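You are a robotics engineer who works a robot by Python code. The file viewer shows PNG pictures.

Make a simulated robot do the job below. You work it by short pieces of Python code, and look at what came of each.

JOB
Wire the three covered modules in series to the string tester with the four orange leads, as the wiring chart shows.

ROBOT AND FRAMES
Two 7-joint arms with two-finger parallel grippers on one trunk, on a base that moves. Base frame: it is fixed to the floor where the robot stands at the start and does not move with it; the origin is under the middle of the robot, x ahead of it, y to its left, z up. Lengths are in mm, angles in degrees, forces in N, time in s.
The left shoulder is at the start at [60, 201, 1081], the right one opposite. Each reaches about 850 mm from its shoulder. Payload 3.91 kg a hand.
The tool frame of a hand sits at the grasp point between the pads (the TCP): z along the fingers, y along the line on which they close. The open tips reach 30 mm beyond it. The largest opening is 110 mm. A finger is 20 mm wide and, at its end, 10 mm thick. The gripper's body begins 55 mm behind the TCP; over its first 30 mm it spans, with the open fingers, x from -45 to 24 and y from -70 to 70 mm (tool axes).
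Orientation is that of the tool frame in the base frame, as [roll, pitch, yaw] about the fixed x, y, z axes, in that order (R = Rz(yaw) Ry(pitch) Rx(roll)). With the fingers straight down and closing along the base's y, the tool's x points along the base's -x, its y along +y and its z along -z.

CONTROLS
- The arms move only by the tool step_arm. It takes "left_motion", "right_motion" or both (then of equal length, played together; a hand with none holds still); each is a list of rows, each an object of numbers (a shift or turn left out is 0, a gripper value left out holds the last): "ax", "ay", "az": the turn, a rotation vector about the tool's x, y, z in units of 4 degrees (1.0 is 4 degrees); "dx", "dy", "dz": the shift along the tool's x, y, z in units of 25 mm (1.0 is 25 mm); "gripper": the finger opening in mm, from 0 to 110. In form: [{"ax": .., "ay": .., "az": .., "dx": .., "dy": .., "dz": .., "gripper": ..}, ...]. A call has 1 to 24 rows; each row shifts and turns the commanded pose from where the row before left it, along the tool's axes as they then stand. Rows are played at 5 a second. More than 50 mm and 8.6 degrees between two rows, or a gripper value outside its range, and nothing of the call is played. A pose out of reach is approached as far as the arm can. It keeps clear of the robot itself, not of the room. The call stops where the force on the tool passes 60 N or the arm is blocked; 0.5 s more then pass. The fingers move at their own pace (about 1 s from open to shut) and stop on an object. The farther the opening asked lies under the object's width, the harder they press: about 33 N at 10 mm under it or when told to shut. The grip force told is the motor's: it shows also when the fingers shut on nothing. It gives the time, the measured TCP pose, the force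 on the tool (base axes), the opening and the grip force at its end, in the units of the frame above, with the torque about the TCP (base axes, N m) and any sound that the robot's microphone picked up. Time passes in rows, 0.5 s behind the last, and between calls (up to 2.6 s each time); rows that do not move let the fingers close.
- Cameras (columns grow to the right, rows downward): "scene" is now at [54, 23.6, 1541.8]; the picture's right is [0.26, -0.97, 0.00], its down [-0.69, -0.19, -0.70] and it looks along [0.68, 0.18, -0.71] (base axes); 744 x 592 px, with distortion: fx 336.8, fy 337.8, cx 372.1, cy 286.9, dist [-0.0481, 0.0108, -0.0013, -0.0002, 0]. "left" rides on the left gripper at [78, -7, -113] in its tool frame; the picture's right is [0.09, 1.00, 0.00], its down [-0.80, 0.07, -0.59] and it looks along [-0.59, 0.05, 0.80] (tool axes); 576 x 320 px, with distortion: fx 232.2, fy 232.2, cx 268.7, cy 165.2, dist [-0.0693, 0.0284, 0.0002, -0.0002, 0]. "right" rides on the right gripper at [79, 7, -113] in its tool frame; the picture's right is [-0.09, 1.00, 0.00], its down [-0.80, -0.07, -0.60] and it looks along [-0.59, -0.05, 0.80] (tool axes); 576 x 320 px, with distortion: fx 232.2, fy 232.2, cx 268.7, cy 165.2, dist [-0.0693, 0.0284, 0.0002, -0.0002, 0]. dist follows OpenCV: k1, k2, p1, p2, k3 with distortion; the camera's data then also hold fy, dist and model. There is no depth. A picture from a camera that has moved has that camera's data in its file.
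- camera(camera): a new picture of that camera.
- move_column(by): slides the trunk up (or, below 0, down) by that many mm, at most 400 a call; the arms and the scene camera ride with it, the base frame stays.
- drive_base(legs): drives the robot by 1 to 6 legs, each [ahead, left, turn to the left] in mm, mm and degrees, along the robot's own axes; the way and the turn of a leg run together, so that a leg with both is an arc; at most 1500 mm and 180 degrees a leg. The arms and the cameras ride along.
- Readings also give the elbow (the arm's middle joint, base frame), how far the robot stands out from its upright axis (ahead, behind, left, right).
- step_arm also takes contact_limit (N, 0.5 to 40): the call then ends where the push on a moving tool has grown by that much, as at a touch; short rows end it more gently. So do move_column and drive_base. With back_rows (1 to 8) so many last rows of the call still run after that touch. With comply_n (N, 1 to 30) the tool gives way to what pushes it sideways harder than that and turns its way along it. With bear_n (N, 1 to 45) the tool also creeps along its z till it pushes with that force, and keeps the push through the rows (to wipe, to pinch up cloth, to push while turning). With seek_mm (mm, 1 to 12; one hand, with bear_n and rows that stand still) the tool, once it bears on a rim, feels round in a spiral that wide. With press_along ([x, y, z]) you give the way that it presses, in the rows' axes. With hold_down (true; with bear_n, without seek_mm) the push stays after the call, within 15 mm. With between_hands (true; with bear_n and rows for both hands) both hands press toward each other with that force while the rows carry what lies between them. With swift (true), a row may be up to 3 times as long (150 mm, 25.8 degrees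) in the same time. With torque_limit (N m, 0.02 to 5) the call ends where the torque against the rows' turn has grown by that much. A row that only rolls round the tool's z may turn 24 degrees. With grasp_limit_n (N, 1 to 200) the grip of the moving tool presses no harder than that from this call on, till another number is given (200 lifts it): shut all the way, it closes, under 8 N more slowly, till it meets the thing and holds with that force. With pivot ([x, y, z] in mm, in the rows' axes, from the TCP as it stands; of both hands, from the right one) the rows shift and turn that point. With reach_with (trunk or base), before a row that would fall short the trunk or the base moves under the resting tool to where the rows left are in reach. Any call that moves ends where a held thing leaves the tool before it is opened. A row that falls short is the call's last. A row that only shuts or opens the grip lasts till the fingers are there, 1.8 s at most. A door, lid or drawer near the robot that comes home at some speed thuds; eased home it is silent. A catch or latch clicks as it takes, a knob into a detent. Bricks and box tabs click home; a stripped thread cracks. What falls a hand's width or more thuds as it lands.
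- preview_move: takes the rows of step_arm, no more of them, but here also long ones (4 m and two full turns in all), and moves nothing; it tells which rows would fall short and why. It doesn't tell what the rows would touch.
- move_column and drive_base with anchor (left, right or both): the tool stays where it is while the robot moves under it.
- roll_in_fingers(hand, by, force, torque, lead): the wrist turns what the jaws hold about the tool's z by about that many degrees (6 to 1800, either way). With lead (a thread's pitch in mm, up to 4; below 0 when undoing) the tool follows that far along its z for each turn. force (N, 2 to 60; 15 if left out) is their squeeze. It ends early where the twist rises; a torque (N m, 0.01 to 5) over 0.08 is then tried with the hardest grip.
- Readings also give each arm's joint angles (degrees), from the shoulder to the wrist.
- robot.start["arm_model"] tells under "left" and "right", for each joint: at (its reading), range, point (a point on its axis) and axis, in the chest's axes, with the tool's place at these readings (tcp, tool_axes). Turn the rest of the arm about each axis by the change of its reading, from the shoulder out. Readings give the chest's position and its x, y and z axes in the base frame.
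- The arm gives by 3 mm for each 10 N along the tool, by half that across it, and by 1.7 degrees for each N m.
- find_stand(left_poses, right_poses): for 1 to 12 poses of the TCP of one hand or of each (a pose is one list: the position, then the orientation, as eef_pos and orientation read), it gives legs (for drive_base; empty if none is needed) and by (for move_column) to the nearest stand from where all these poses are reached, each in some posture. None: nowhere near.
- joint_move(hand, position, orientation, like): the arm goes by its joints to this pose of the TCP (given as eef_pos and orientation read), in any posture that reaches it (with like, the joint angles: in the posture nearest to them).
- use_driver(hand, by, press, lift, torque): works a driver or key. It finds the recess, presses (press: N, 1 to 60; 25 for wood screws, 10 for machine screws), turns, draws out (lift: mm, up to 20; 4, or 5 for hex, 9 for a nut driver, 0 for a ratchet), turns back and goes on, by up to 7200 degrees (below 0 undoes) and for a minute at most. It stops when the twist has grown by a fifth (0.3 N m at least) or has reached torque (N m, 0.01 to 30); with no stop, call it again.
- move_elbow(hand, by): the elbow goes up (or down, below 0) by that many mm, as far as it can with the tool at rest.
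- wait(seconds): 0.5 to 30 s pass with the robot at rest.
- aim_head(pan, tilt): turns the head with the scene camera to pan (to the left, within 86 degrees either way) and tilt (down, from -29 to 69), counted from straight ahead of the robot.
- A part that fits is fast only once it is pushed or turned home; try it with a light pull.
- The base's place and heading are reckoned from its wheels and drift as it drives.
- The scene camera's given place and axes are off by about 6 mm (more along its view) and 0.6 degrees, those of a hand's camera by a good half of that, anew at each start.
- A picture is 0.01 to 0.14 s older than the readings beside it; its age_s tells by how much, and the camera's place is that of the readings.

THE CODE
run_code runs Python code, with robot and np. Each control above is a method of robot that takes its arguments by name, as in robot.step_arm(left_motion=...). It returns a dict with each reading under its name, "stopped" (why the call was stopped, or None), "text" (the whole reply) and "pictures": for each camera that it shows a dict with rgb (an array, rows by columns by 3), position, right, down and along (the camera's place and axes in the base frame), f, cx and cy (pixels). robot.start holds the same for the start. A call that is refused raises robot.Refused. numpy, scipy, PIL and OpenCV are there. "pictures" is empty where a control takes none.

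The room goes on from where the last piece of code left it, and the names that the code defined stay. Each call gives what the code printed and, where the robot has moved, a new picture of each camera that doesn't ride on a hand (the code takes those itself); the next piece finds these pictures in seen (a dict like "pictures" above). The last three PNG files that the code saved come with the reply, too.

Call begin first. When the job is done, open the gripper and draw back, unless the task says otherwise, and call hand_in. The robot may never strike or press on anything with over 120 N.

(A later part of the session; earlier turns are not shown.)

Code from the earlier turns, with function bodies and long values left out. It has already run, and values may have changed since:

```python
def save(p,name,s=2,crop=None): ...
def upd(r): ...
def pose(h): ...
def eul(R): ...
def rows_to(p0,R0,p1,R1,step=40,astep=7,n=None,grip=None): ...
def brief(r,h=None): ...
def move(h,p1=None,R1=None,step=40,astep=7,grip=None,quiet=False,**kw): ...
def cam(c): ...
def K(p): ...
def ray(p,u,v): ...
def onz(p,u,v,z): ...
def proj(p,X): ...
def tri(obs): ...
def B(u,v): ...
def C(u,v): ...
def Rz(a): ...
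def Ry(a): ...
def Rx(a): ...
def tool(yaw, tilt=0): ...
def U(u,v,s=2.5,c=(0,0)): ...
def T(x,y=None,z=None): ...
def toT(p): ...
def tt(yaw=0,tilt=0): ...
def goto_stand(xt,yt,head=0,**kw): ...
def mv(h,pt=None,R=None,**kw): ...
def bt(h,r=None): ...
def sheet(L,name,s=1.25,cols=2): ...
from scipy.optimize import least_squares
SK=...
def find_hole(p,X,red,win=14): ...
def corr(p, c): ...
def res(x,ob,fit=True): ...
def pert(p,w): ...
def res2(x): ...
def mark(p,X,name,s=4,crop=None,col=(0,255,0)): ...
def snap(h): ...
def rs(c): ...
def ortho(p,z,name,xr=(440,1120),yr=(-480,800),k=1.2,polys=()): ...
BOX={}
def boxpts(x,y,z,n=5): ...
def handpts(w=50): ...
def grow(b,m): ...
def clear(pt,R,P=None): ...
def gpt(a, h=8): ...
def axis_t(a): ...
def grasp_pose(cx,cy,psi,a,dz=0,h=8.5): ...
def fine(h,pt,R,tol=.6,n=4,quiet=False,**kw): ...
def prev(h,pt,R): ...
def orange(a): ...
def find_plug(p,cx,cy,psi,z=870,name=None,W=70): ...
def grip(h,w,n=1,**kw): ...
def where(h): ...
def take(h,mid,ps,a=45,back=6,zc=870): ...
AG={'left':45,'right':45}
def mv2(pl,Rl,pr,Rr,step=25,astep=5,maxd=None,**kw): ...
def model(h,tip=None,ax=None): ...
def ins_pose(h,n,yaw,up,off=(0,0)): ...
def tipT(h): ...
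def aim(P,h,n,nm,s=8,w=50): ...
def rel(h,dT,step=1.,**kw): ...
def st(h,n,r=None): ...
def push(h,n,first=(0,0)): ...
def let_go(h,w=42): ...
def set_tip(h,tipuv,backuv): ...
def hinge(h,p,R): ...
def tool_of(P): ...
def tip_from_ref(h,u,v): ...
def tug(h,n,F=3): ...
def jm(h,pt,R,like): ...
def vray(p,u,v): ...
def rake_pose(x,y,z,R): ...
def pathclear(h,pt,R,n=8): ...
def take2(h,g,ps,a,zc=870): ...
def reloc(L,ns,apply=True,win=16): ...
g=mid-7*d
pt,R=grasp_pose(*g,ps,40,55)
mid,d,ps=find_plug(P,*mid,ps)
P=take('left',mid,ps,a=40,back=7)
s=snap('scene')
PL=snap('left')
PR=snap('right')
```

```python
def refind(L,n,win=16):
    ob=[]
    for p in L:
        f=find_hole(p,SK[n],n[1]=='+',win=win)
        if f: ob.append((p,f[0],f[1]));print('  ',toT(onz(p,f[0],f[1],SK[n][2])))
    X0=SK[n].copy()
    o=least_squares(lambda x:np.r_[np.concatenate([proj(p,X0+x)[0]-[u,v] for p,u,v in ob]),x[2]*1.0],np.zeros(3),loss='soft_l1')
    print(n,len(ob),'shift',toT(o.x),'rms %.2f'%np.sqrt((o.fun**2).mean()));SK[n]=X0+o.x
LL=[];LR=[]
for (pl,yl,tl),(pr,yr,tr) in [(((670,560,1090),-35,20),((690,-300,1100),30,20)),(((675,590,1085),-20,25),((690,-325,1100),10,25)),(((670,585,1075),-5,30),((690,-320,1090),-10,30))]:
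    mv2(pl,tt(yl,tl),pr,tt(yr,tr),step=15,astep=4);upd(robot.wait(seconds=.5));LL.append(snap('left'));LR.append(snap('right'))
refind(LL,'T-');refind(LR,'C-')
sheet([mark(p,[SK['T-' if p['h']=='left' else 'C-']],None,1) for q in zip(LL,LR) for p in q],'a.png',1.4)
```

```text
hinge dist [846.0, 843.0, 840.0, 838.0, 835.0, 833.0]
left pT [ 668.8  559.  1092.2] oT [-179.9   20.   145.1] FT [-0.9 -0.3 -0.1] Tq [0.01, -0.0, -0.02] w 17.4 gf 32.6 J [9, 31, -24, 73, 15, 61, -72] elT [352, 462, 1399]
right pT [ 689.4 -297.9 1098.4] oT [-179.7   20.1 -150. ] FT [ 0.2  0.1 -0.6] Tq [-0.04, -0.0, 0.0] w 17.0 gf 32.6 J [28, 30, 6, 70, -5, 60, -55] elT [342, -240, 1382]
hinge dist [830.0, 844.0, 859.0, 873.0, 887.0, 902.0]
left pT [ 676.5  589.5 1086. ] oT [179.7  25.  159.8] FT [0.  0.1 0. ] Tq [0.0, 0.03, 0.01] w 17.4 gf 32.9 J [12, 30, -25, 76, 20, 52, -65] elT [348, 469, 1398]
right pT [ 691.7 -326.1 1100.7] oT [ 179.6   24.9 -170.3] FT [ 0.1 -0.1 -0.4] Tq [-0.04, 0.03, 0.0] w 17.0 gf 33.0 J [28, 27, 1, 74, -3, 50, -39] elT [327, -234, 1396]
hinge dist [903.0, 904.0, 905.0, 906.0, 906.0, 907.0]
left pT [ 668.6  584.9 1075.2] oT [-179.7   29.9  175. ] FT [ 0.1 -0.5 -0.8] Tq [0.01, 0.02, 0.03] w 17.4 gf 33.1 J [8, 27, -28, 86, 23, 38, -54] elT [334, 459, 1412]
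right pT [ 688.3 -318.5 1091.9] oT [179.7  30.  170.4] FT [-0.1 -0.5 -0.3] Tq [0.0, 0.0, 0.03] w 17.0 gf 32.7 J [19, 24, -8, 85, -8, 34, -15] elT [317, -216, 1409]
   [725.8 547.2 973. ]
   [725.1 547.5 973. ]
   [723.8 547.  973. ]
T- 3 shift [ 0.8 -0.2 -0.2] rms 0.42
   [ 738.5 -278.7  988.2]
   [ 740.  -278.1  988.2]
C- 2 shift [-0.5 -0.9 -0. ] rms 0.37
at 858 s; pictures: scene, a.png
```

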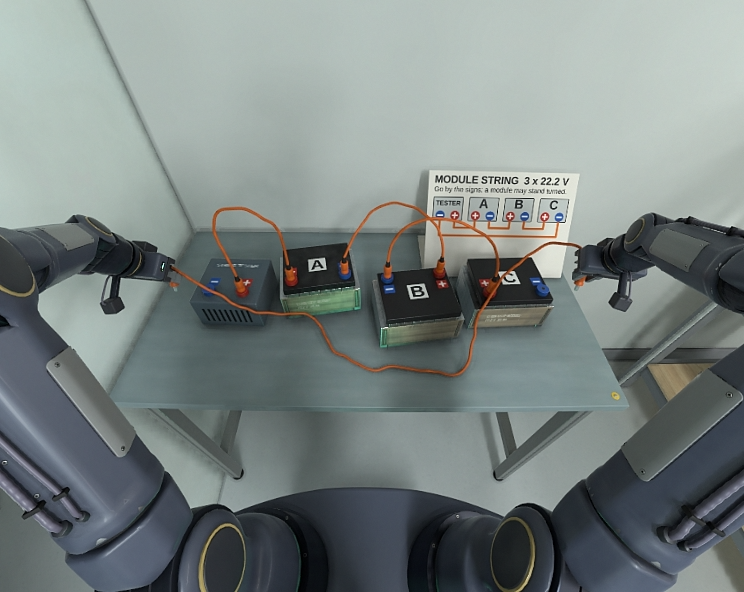

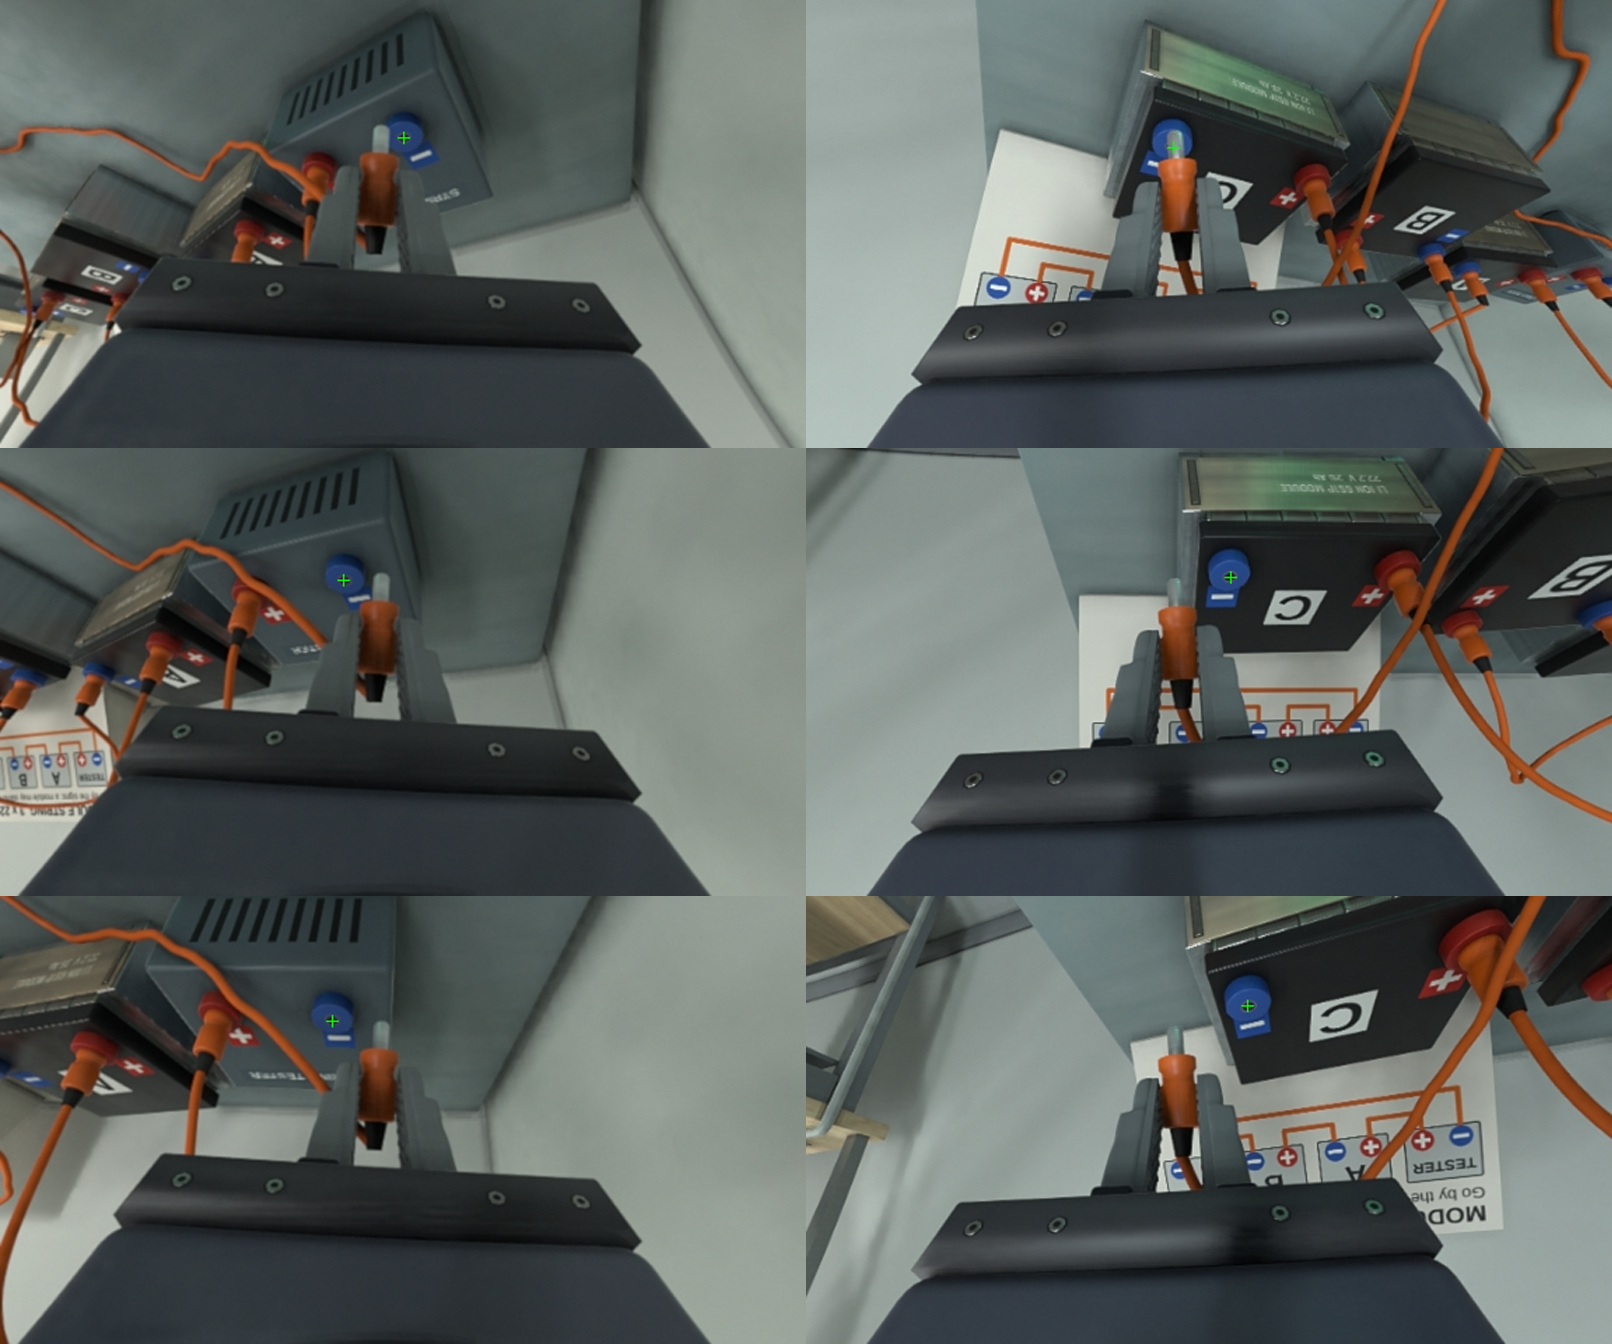

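```python
r=mv2(*ins_pose('left','T-',-25,45),*ins_pose('right','C-',20,45),step=15,astep=4)
r=mv2(*ins_pose('left','T-',-25,8),*ins_pose('right','C-',20,10),step=10,contact_limit=6)
fine('left',*ins_pose('left','T-',-25,5));fine('right',*ins_pose('right','C-',20,5))
PL=snap('left');PR=snap('right')
aim(PL,'left','T-','a.png');aim(PR,'right','C-','b.png');sheet([PL,PR],'c.png',1.5)
```

```text
hinge dist [905.0, 889.0, 873.0, 857.0, 841.0, 826.0]
left pT [ 709.7  555.4 1067.7] oT [179.8  50.3 155.3] FT [-0.4 -0.7 -0.6] Tq [0.0, 0.0, 0.01] w 17.4 gf 33.3 J [32, 30, -1, 86, 48, 37, -99] elT [329, 519, 1380]
right pT [ 720.4 -288.  1082.9] oT [-179.2   50.1 -159.6] FT [ 0.3  0.5 -0.4] Tq [-0.03, 0.01, 0.03] w 17.0 gf 33.5 J [54, 31, 32, 86, 16, 26, -71] elT [296, -298, 1359]
hinge dist [827.0, 827.0, 827.0, 826.0, 826.0, 826.0]
left pT [ 705.4  555.4 1029.6] oT [-179.6   49.7  155.3] FT [0.1 0.7 0. ] Tq [0.04, 0.01, -0.01] w 17.4 gf 33.1 J [35, 34, 1, 86, 51, 35, -104] elT [339, 535, 1362]
right pT [ 721.4 -286.2 1050.1] oT [ 179.8   49.8 -160.6] FT [ 0.2 -0.4 -0.1] Tq [0.01, 0.02, -0.03] w 17.0 gf 33.4 J [55, 35, 33, 87, 16, 23, -74] elT [307, -310, 1346]
left pT [ 705.8  556.6 1026. ] oT [-179.9   50.   154.9] FT [-0.1  0.7  0.3] Tq [0.02, 0.03, -0.02] w 17.4 gf 33.2 J [35, 35, 2, 86, 51, 35, -105] elT [341, 535, 1361]
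right pT [ 720.6 -286.3 1045.7] oT [-180.    50.1 -159.8] FT [-0.1 -0.7 -0.2] Tq [-0.01, -0.01, -0.02] w 17.0 gf 32.7 J [56, 36, 34, 87, 16, 23, -75] elT [303, -311, 1336]
T- pred (np.float64(270.8), np.float64(84.1)) found [271.2  83.1  81.2] crop (220, 54, 320, 154) tip-socket [0.1 1.3 3.6]
C- pred (np.float64(263.7), np.float64(84.5)) found [263.   83.7  82.2] crop (213, 54, 313, 154) tip-socket [0.9 0.2 5.9]
at 871 s; pictures: scene, a.png, b.png, c.png
```

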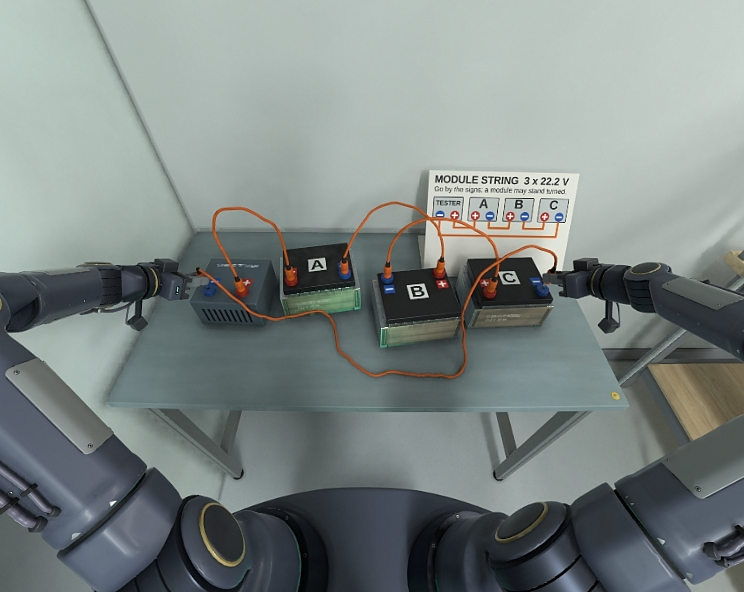

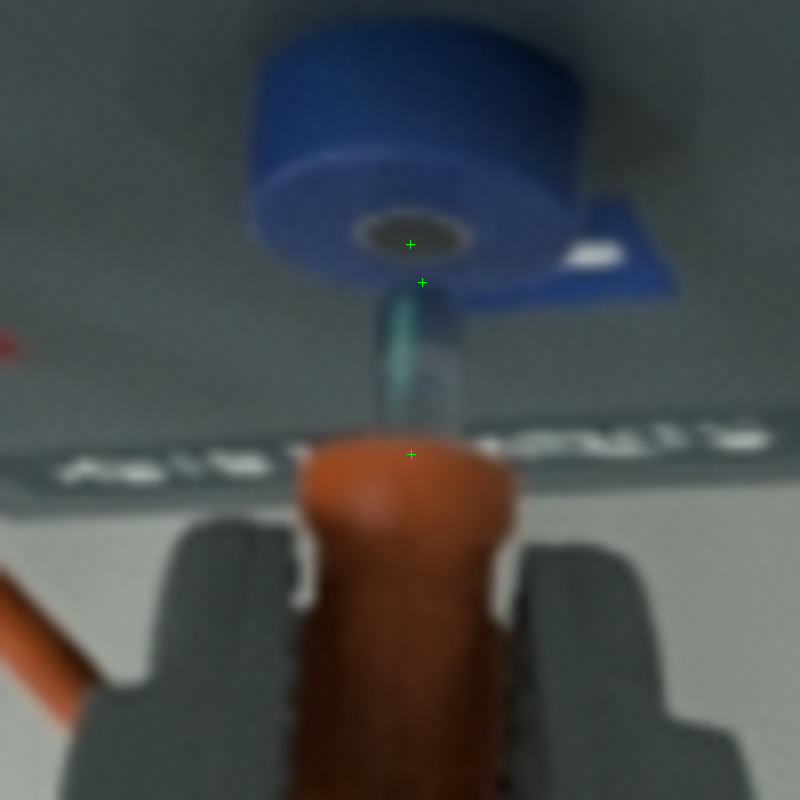

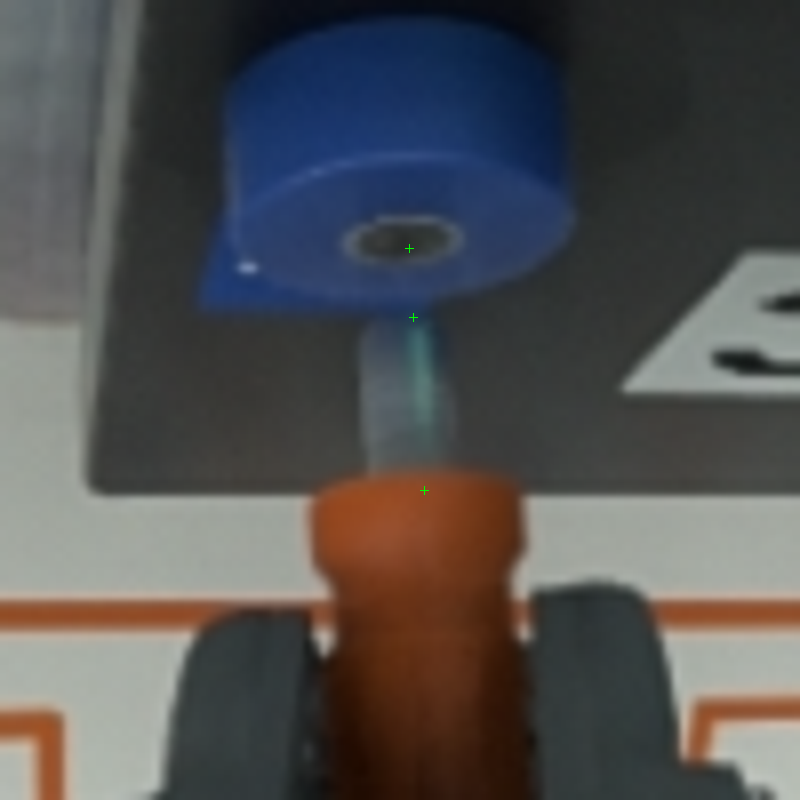

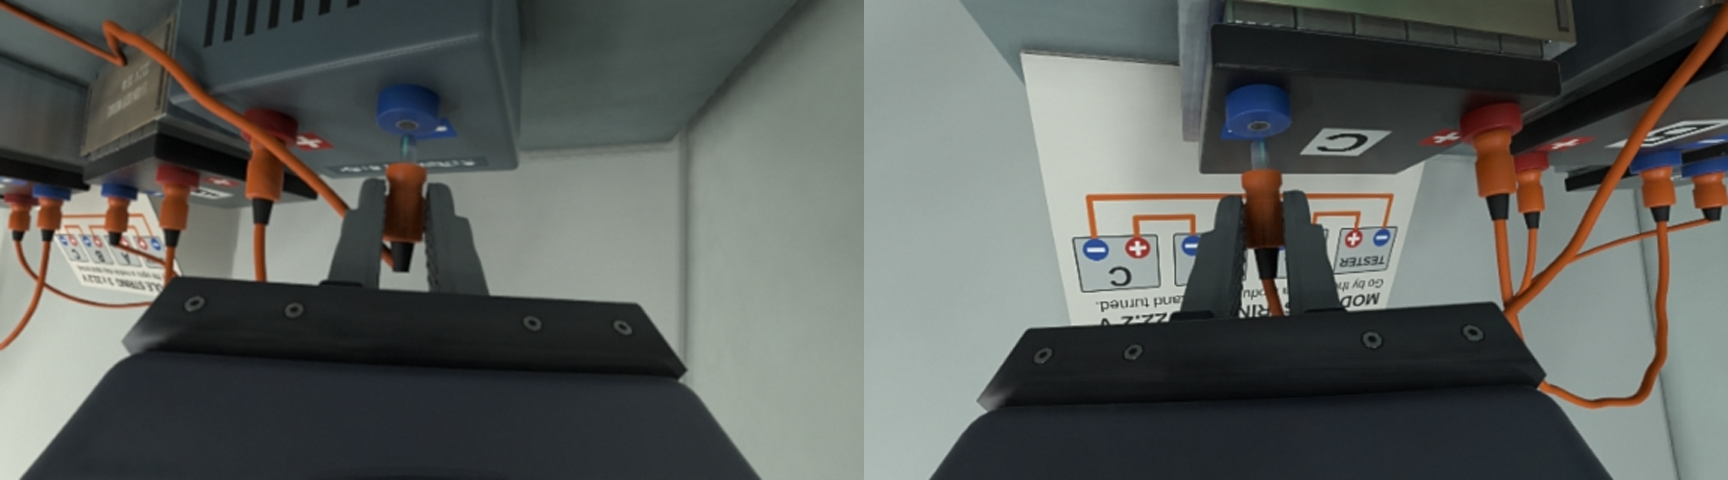

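```python
PL=snap('left'); PR=snap('right')
print(aim(PL,'left','T-','a.png'))
print(aim(PR,'right','C-','b.png'))
```

```text
T- pred (np.float64(270.8), np.float64(84.1)) found [271.2  83.1  81.7] crop (220, 54, 320, 154) tip-socket [0.1 1.3 3.6]
None
C- pred (np.float64(263.7), np.float64(84.5)) found [263.   83.8  82.6] crop (213, 54, 313, 154) tip-socket [0.9 0.2 5.9]
None
at 871 s; pictures: a.png, b.png
```

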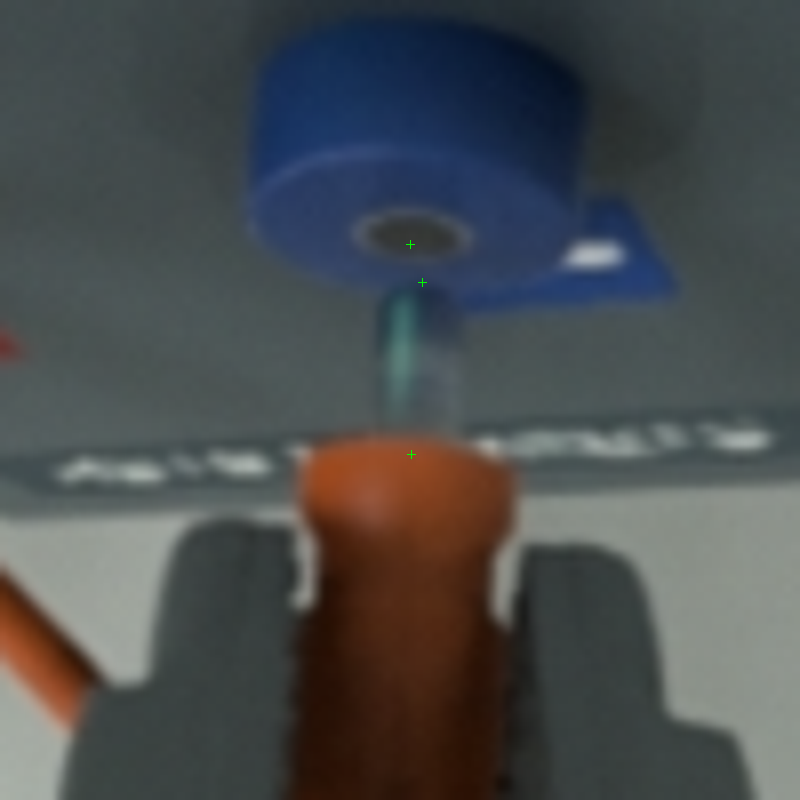

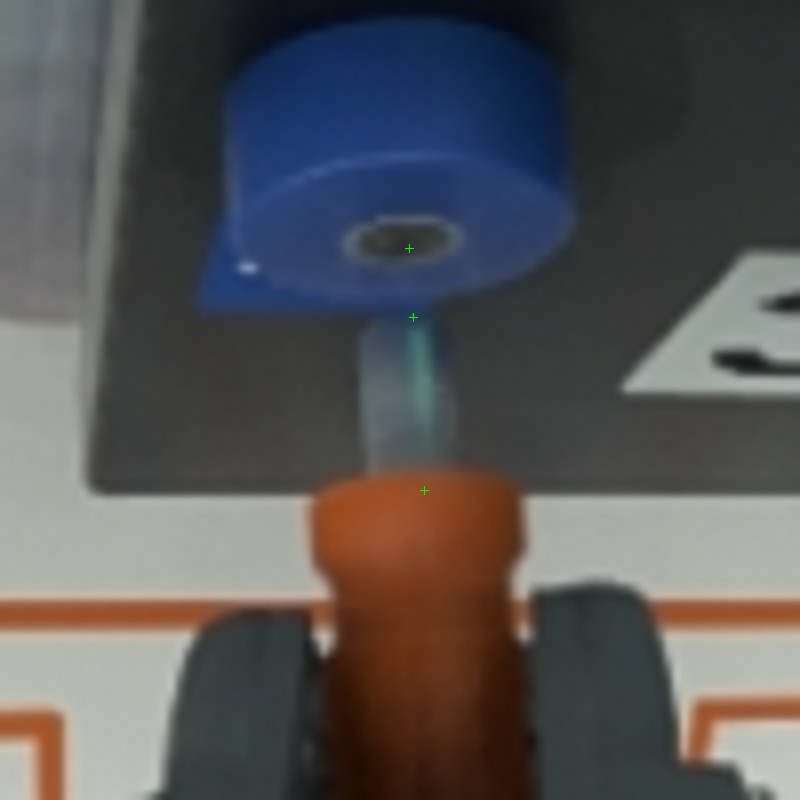

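```python
ok=push('left','T-',(-0.4,-0.9)); print(ok)
if ok: tug('left','T-')
print(aim(snap('left'),'left','T-','a.png'))
```

```text
tip-socket [ 0.2 -0.3  3.4] F [-0.7  0.5 -0.4] Tq [-0.01, 0.0, -0.01] w 17.4 
tip-socket [-1.  -1.2  0.2] F [-0.6  0.2 -0.5] Tq [0.0, 0.03, -0.01] w 17.4 
tip-socket [-0.4  0.  -3.7] F [ 0.1 -0.2  0.5] Tq [-0.05, -0.0, 0.04] w 17.4 
tip-socket [-0.1 -0.4 -5.3] F [-0.6  0.7  1.5] Tq [0.0, -0.04, -0.02] w 17.4 
tip-socket [ 0.5 -0.5 -6.9] F [-0.2  0.8  5. ] Tq [-0.03, -0.1, 0.04] w 17.4 
tip-socket [ -0.4   0.9 -11.3] F [0.7 1.2 5.4] Tq [-0.01, -0.11, -0.01] w 17.4 
tip-socket [ -0.4   0.4 -11.6] F [1.4 0.9 7.2] Tq [-0.06, -0.21, 0.01] w 17.4 
tip-socket [  0.4  -0.4 -13.3] F [-1.2  0.6 11.7] Tq [-0.12, -0.15, -0.06] w 17.4 
tip-socket [ -0.9   0.1 -12.8] F [-0.   0.4 14.2] Tq [-0.08, -0.28, -0.01] w 17.4 
tip-socket [ -0.8  -0.1 -13.1] F [-1.1  0.6 16.9] Tq [-0.12, -0.3, 0.04] w 17.4 
tip-socket [  0.1  -0.7 -17.5] F [-0.5  0.1 13.5] Tq [-0.14, -0.26, -0.02] w 17.4 
  >> heard: snap
tip-socket [  0.3  -0.8 -17.7] F [ 0.3  0.5 14. ] Tq [-0.08, -0.24, -0.02] w 17.4 
True
pull: tip-socket [ -0.   -0.8 -17.7] F [ 3.7 -0.3 -3.8] Tq [0.0, -0.12, 0.04] w 17.4 
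rest: tip-socket [  0.1  -0.8 -17.7] F [ 3.8 -0.3 -0.3] Tq [-0.01, -0.14, 0.03] w 17.4 
T- pred (np.float64(272.1), np.float64(113.6)) found None crop (222, 83, 322, 183) tip-socket [  0.1  -0.8 -17.7]
None
at 885 s; pictures: scene, a.png
```

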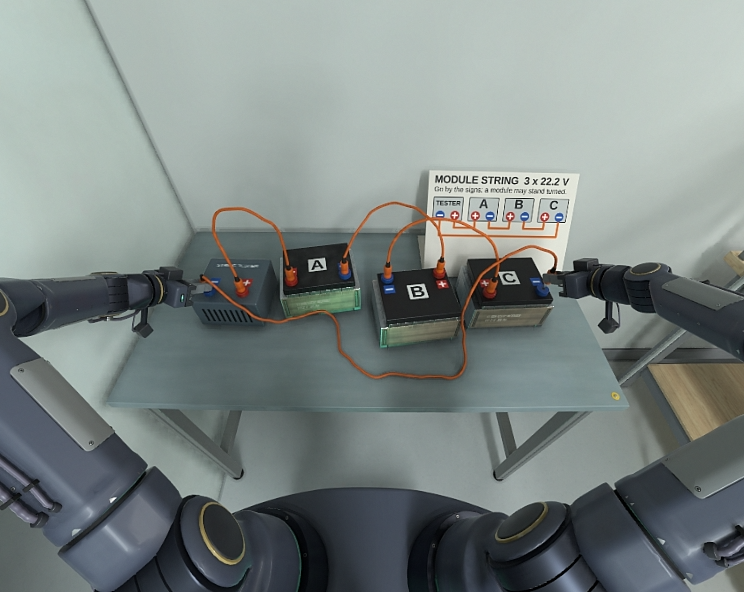

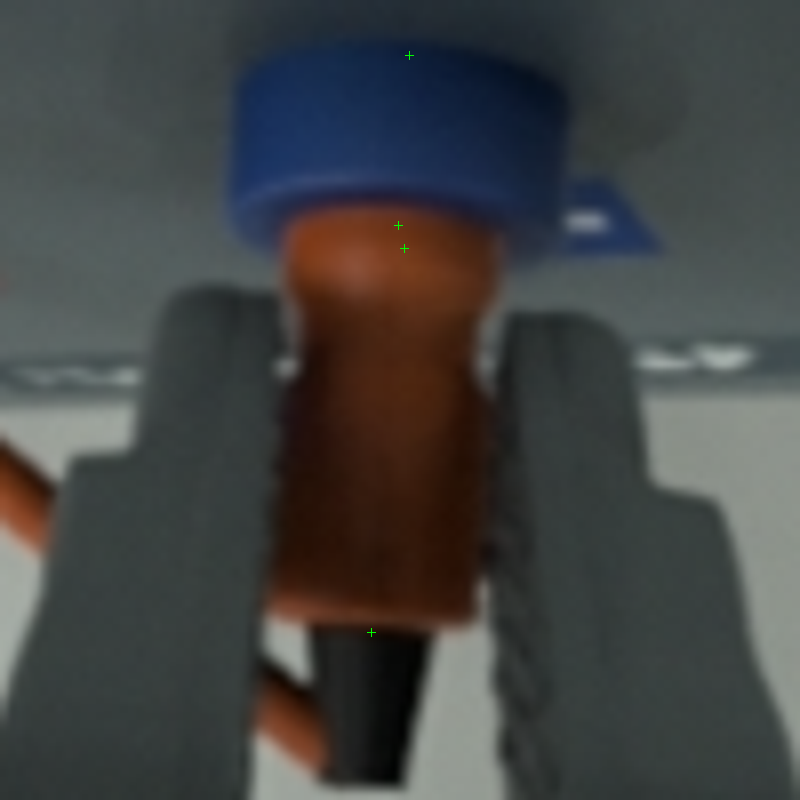

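```python
ok=push('right','C-',(-0.5,0)); print(ok)
if ok: tug('right','C-')
print(aim(snap('right'),'right','C-','b.png'))
```

```text
tip-socket [ 0.6 -0.5  3.7] F [-0.4 -1.8 -0.1] Tq [-0.03, 0.0, 0.0] w 17.0 
tip-socket [ 0.3 -0.5  3.5] F [ 0.1 -0.1 -0.7] Tq [-0.02, 0.0, -0.01] w 17.0 
tip-socket [ 0.3  0.9 -2.3] F [0.5 0.9 0.1] Tq [-0.04, 0.03, -0.03] w 17.0 
tip-socket [-0.9 -0.  -5.6] F [-1.   0.2  0.6] Tq [0.02, -0.0, -0.02] w 17.0 
tip-socket [ 0.1  0.2 -6.2] F [-1.5  0.1  3.9] Tq [0.05, -0.03, -0.01] w 17.0 
tip-socket [  0.6   0.6 -10. ] F [-1.7  0.8  4.4] Tq [0.05, 0.01, 0.0] w 17.0 
tip-socket [ -0.    0.9 -12.9] F [0.5 0.3 6.6] Tq [0.03, -0.16, -0.01] w 17.0 
tip-socket [ -0.4   0.7 -12.4] F [1.3 1.  7.7] Tq [0.07, -0.2, 0.04] w 17.0 
tip-socket [  0.1   0.8 -13.3] F [-0.9  0.7 12.4] Tq [0.08, -0.23, 0.02] w 17.0 
tip-socket [ -0.8   0.1 -13.3] F [-0.3  0.4 16.7] Tq [0.12, -0.26, 0.03] w 17.0 
tip-socket [ -0.8   0.3 -13.7] F [-1.7  1.4 18.5] Tq [0.19, -0.31, 0.09] w 17.0 
tip-socket [  0.3   0.8 -18.5] F [-1.6  1.7 15.8] Tq [0.14, -0.23, 0.02] w 17.0 
  >> heard: snap
tip-socket [  0.4   0.6 -18.5] F [ 0.1  1.2 18.8] Tq [0.14, -0.23, 0.03] w 17.0 
True
pull: tip-socket [  0.3   0.7 -18.4] F [ 3.7  0.2 -5.2] Tq [0.02, -0.12, 0.0] w 17.0 
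rest: tip-socket [  0.3   0.8 -18.4] F [ 2.9  1.2 -1. ] Tq [0.02, -0.1, 0.0] w 17.0 
C- pred (np.float64(263.8), np.float64(117.9)) found None crop (213, 87, 313, 187) tip-socket [  0.3   0.8 -18.4]
None
at 900 s; pictures: scene, b.png
```

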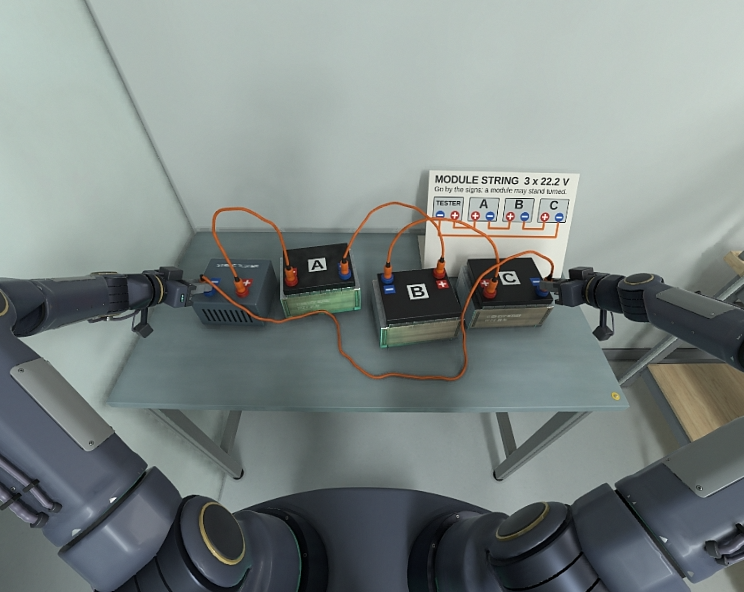

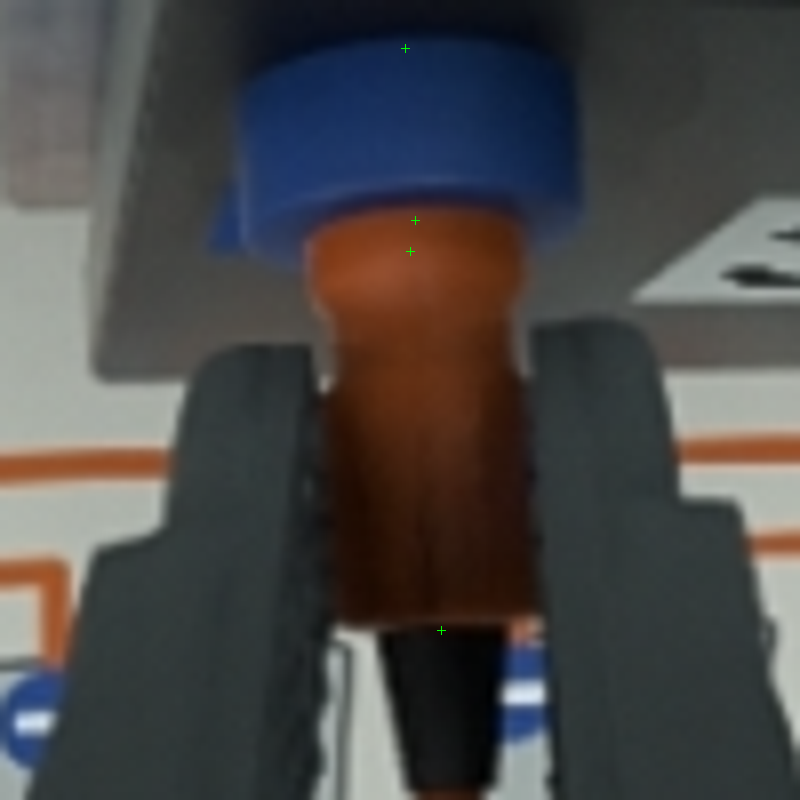

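```python
r=let_go('right'); print(r['stopped'])
PS=snap('scene'); save(PS,'a.png',7,(150,240,290,340))
PL=snap('left'); save(PL,'b.png',2)
PR=snap('right'); save(PR,'c.png',2)
bt('left')
```

```text
right pT [ 718.7 -286.6 1022.1] oT [ 179.8   50.3 -159.9] FT [ 0.4 -0.2  0.5] Tq [-0.0, 0.03, 0.0] w 42.0 gf 0.1 J [58, 39, 35, 88, 16, 20, -78] elT [304, -325, 1322]
right pT [ 663.6 -306.5 1056.9] oT [ 179.9   50.3 -159.9] FT [-0.4 -0.5 -0.8] Tq [-0.02, 0.01, 0.0] w 42.0 gf 0.0 J [70, 31, 42, 95, 19, 25, -82] elT [253, -317, 1356]
None
left pT [ 706.5  554.6 1005.2] oT [179.9  50.2 154.9] FT [ 2.7 -0.1 -0.8] Tq [0.01, -0.08, 0.0] w 17.4 gf 33.6 J [36, 37, 2, 87, 55, 33, -110] elT [344, 545, 1349]
at 905 s; pictures: scene, a.png, b.png, c.png
```

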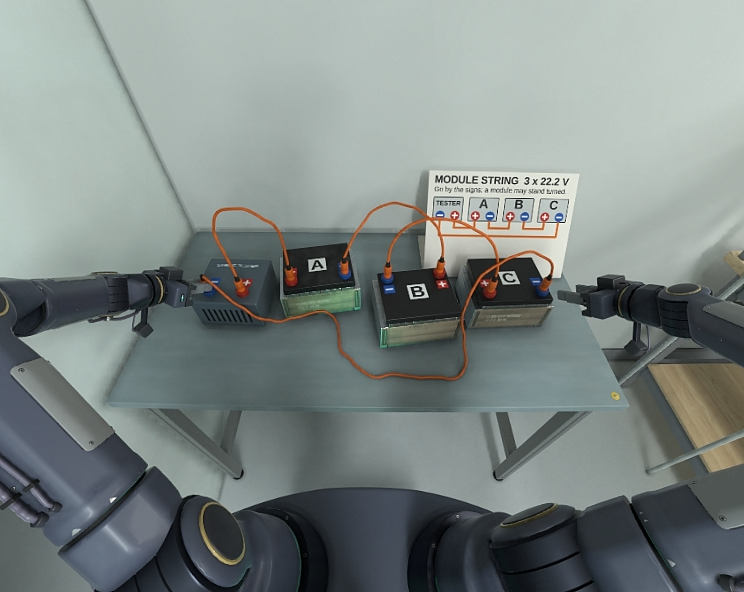

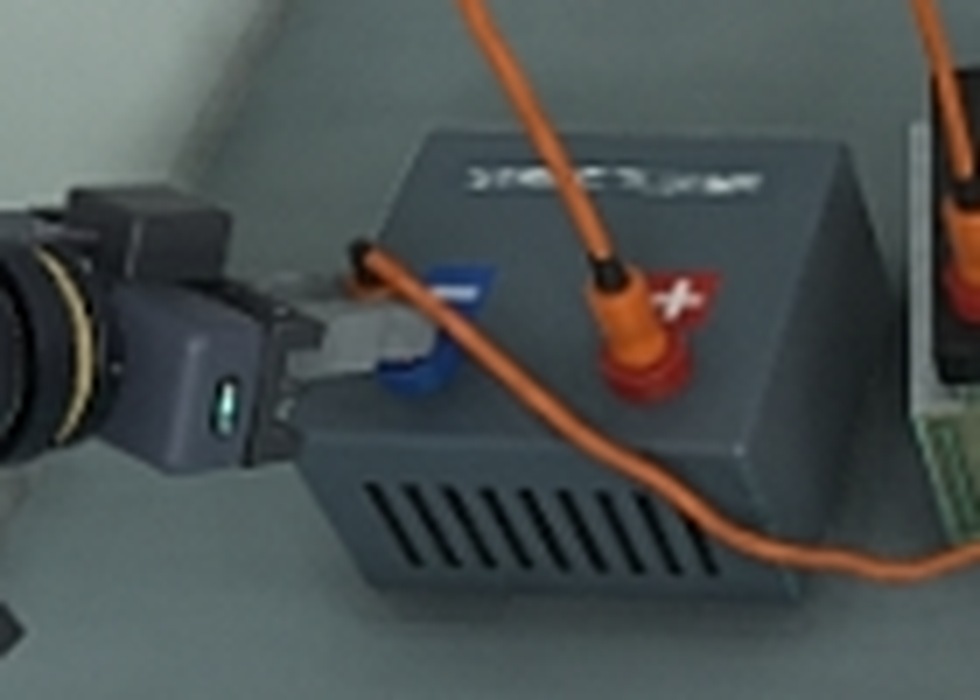

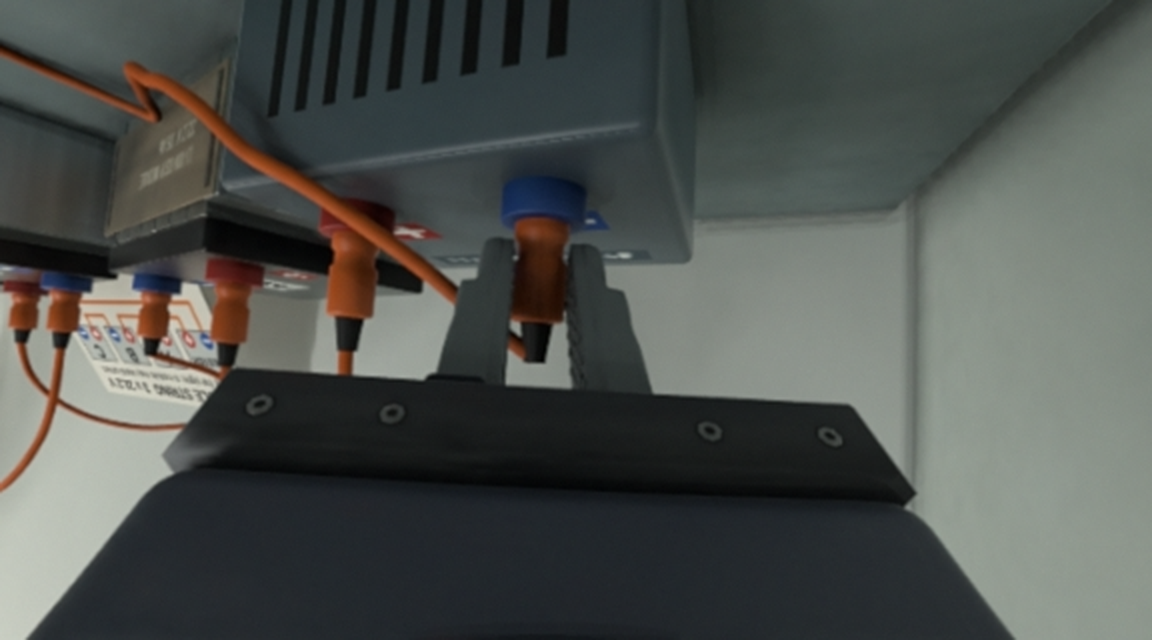

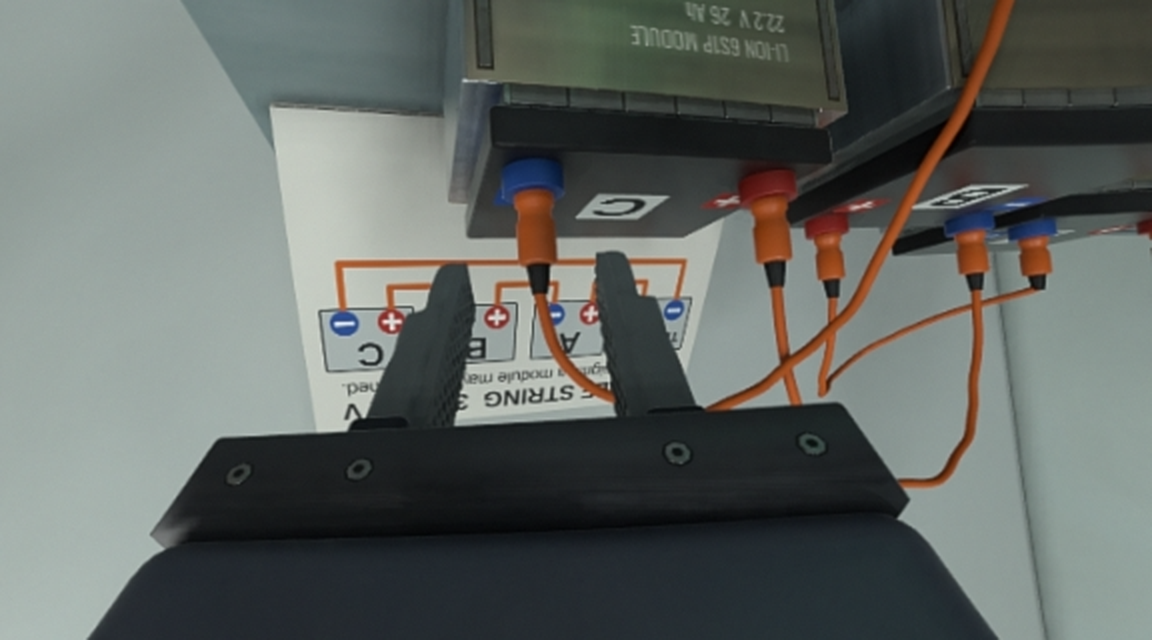

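```python
r=let_go('left',34); print(r['stopped'])
PS=snap('scene'); save(PS,'a.png',7,(130,240,290,340))
PL=snap('left'); save(PL,'b.png',2)
```

```text
left pT [ 706.4  554.8 1006. ] oT [179.8  49.9 155. ] FT [-0.8  1.1  0.5] Tq [0.02, 0.01, 0.03] w 33.2 gf 0.1 J [36, 37, 2, 87, 55, 33, -110] elT [345, 543, 1351]
left pT [ 651.7  580.6 1041.3] oT [179.8  49.9 155. ] FT [-0.3  0.4  1.6] Tq [0.01, 0.01, -0.03] w 33.5 gf 0.0 J [41, 28, 1, 93, 53, 40, -111] elT [303, 539, 1382]
None
at 910 s; pictures: scene, a.png, b.png
```

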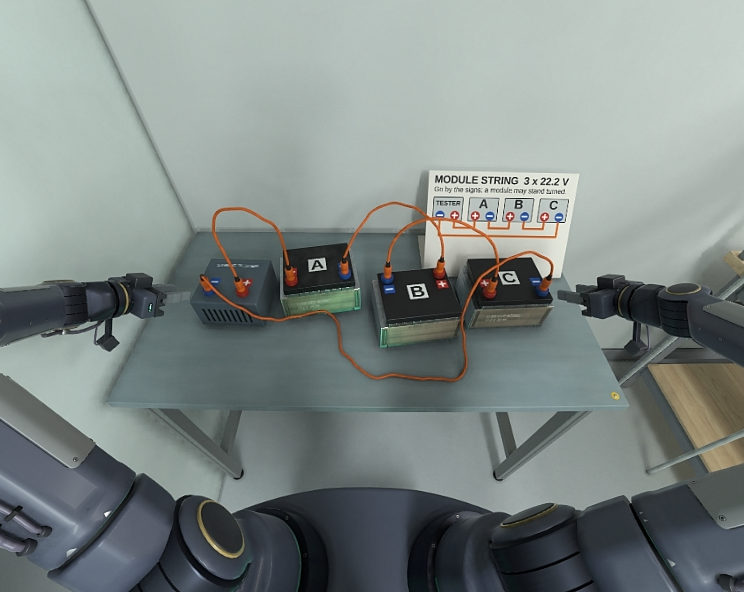

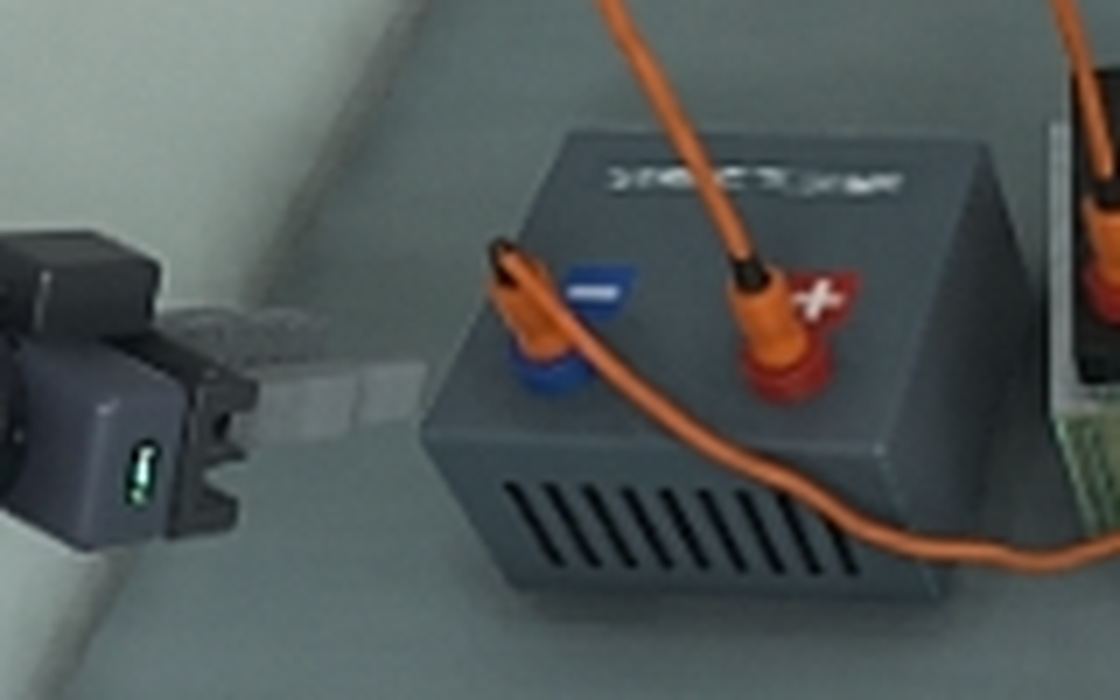

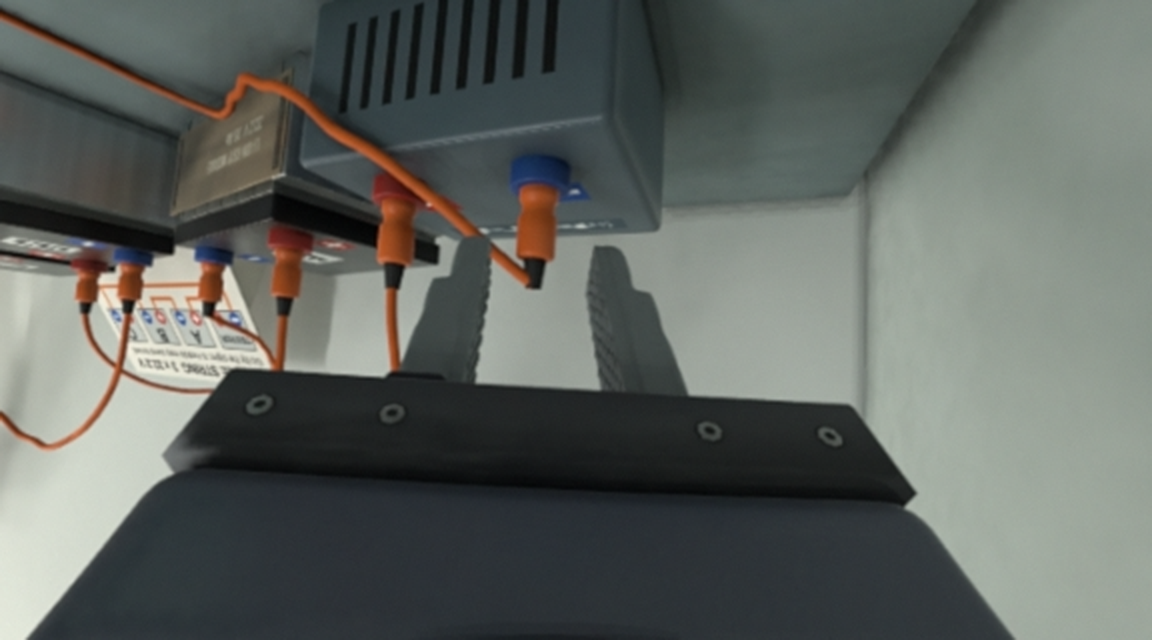

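```python
pl,Rl=(550,520,1130),tt(-20,25); pr,Rr=(550,-300,1140),tt(15,25)
cl,cr=pathclear('left',pl,Rl),pathclear('right',pr,Rr);print(cl,cr)
assert min(list(cl.values())+list(cr.values())+[99])>15
r=mv2(pl,Rl,pr,Rr,step=15,astep=3);print(r['stopped'])
r=upd(robot.step_arm(left_motion=[{'gripper':110}]*5,right_motion=[{'gripper':110}]*5));bt('left');bt('right')
r=upd(robot.wait(seconds=3))
PS=snap('scene'); save(PS,'a.png',3,(170,155,600,400))
PL=snap('left'); save(PL,'b.png',2)
PR=snap('right'); save(PR,'c.png',2)
```

```text
{'wall': 44} {}
hinge dist [871.0, 857.0, 844.0, 831.0, 818.0, 805.0]
left pT [ 548.6  521.3 1129. ] oT [179.8  24.9 159.6] FT [-1.  -0.2  0.1] Tq [0.01, -0.01, 0.02] w 33.5 gf 0.1 J [15, 3, -12, 105, 2, 46, -53] elT [201, 456, 1458]
right pT [ 548.  -300.8 1140.3] oT [ 179.8   24.6 -164.9] FT [0.2 0.2 0.1] Tq [-0.01, -0.01, -0.02] w 42.0 gf 0.1 J [59, 4, 27, 99, 0, 50, -51] elT [201, -198, 1446]
None
left pT [ 549.   520.8 1128.9] oT [179.7  25.  159.6] FT [0.2 0.2 0.3] Tq [-0.04, 0.03, -0.04] w 109.6 gf 0.1 J [15, 3, -12, 105, 3, 46, -53] elT [201, 456, 1458]
right pT [ 548.6 -301.9 1142.3] oT [ 179.8   24.8 -165.1] FT [-0.8  1.1  0.4] Tq [0.03, 0.02, 0.01] w 110.0 gf 0.0 J [59, 4, 27, 99, 0, 50, -51] elT [205, -202, 1446]
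at 917 s; pictures: scene, a.png, b.png, c.png
```

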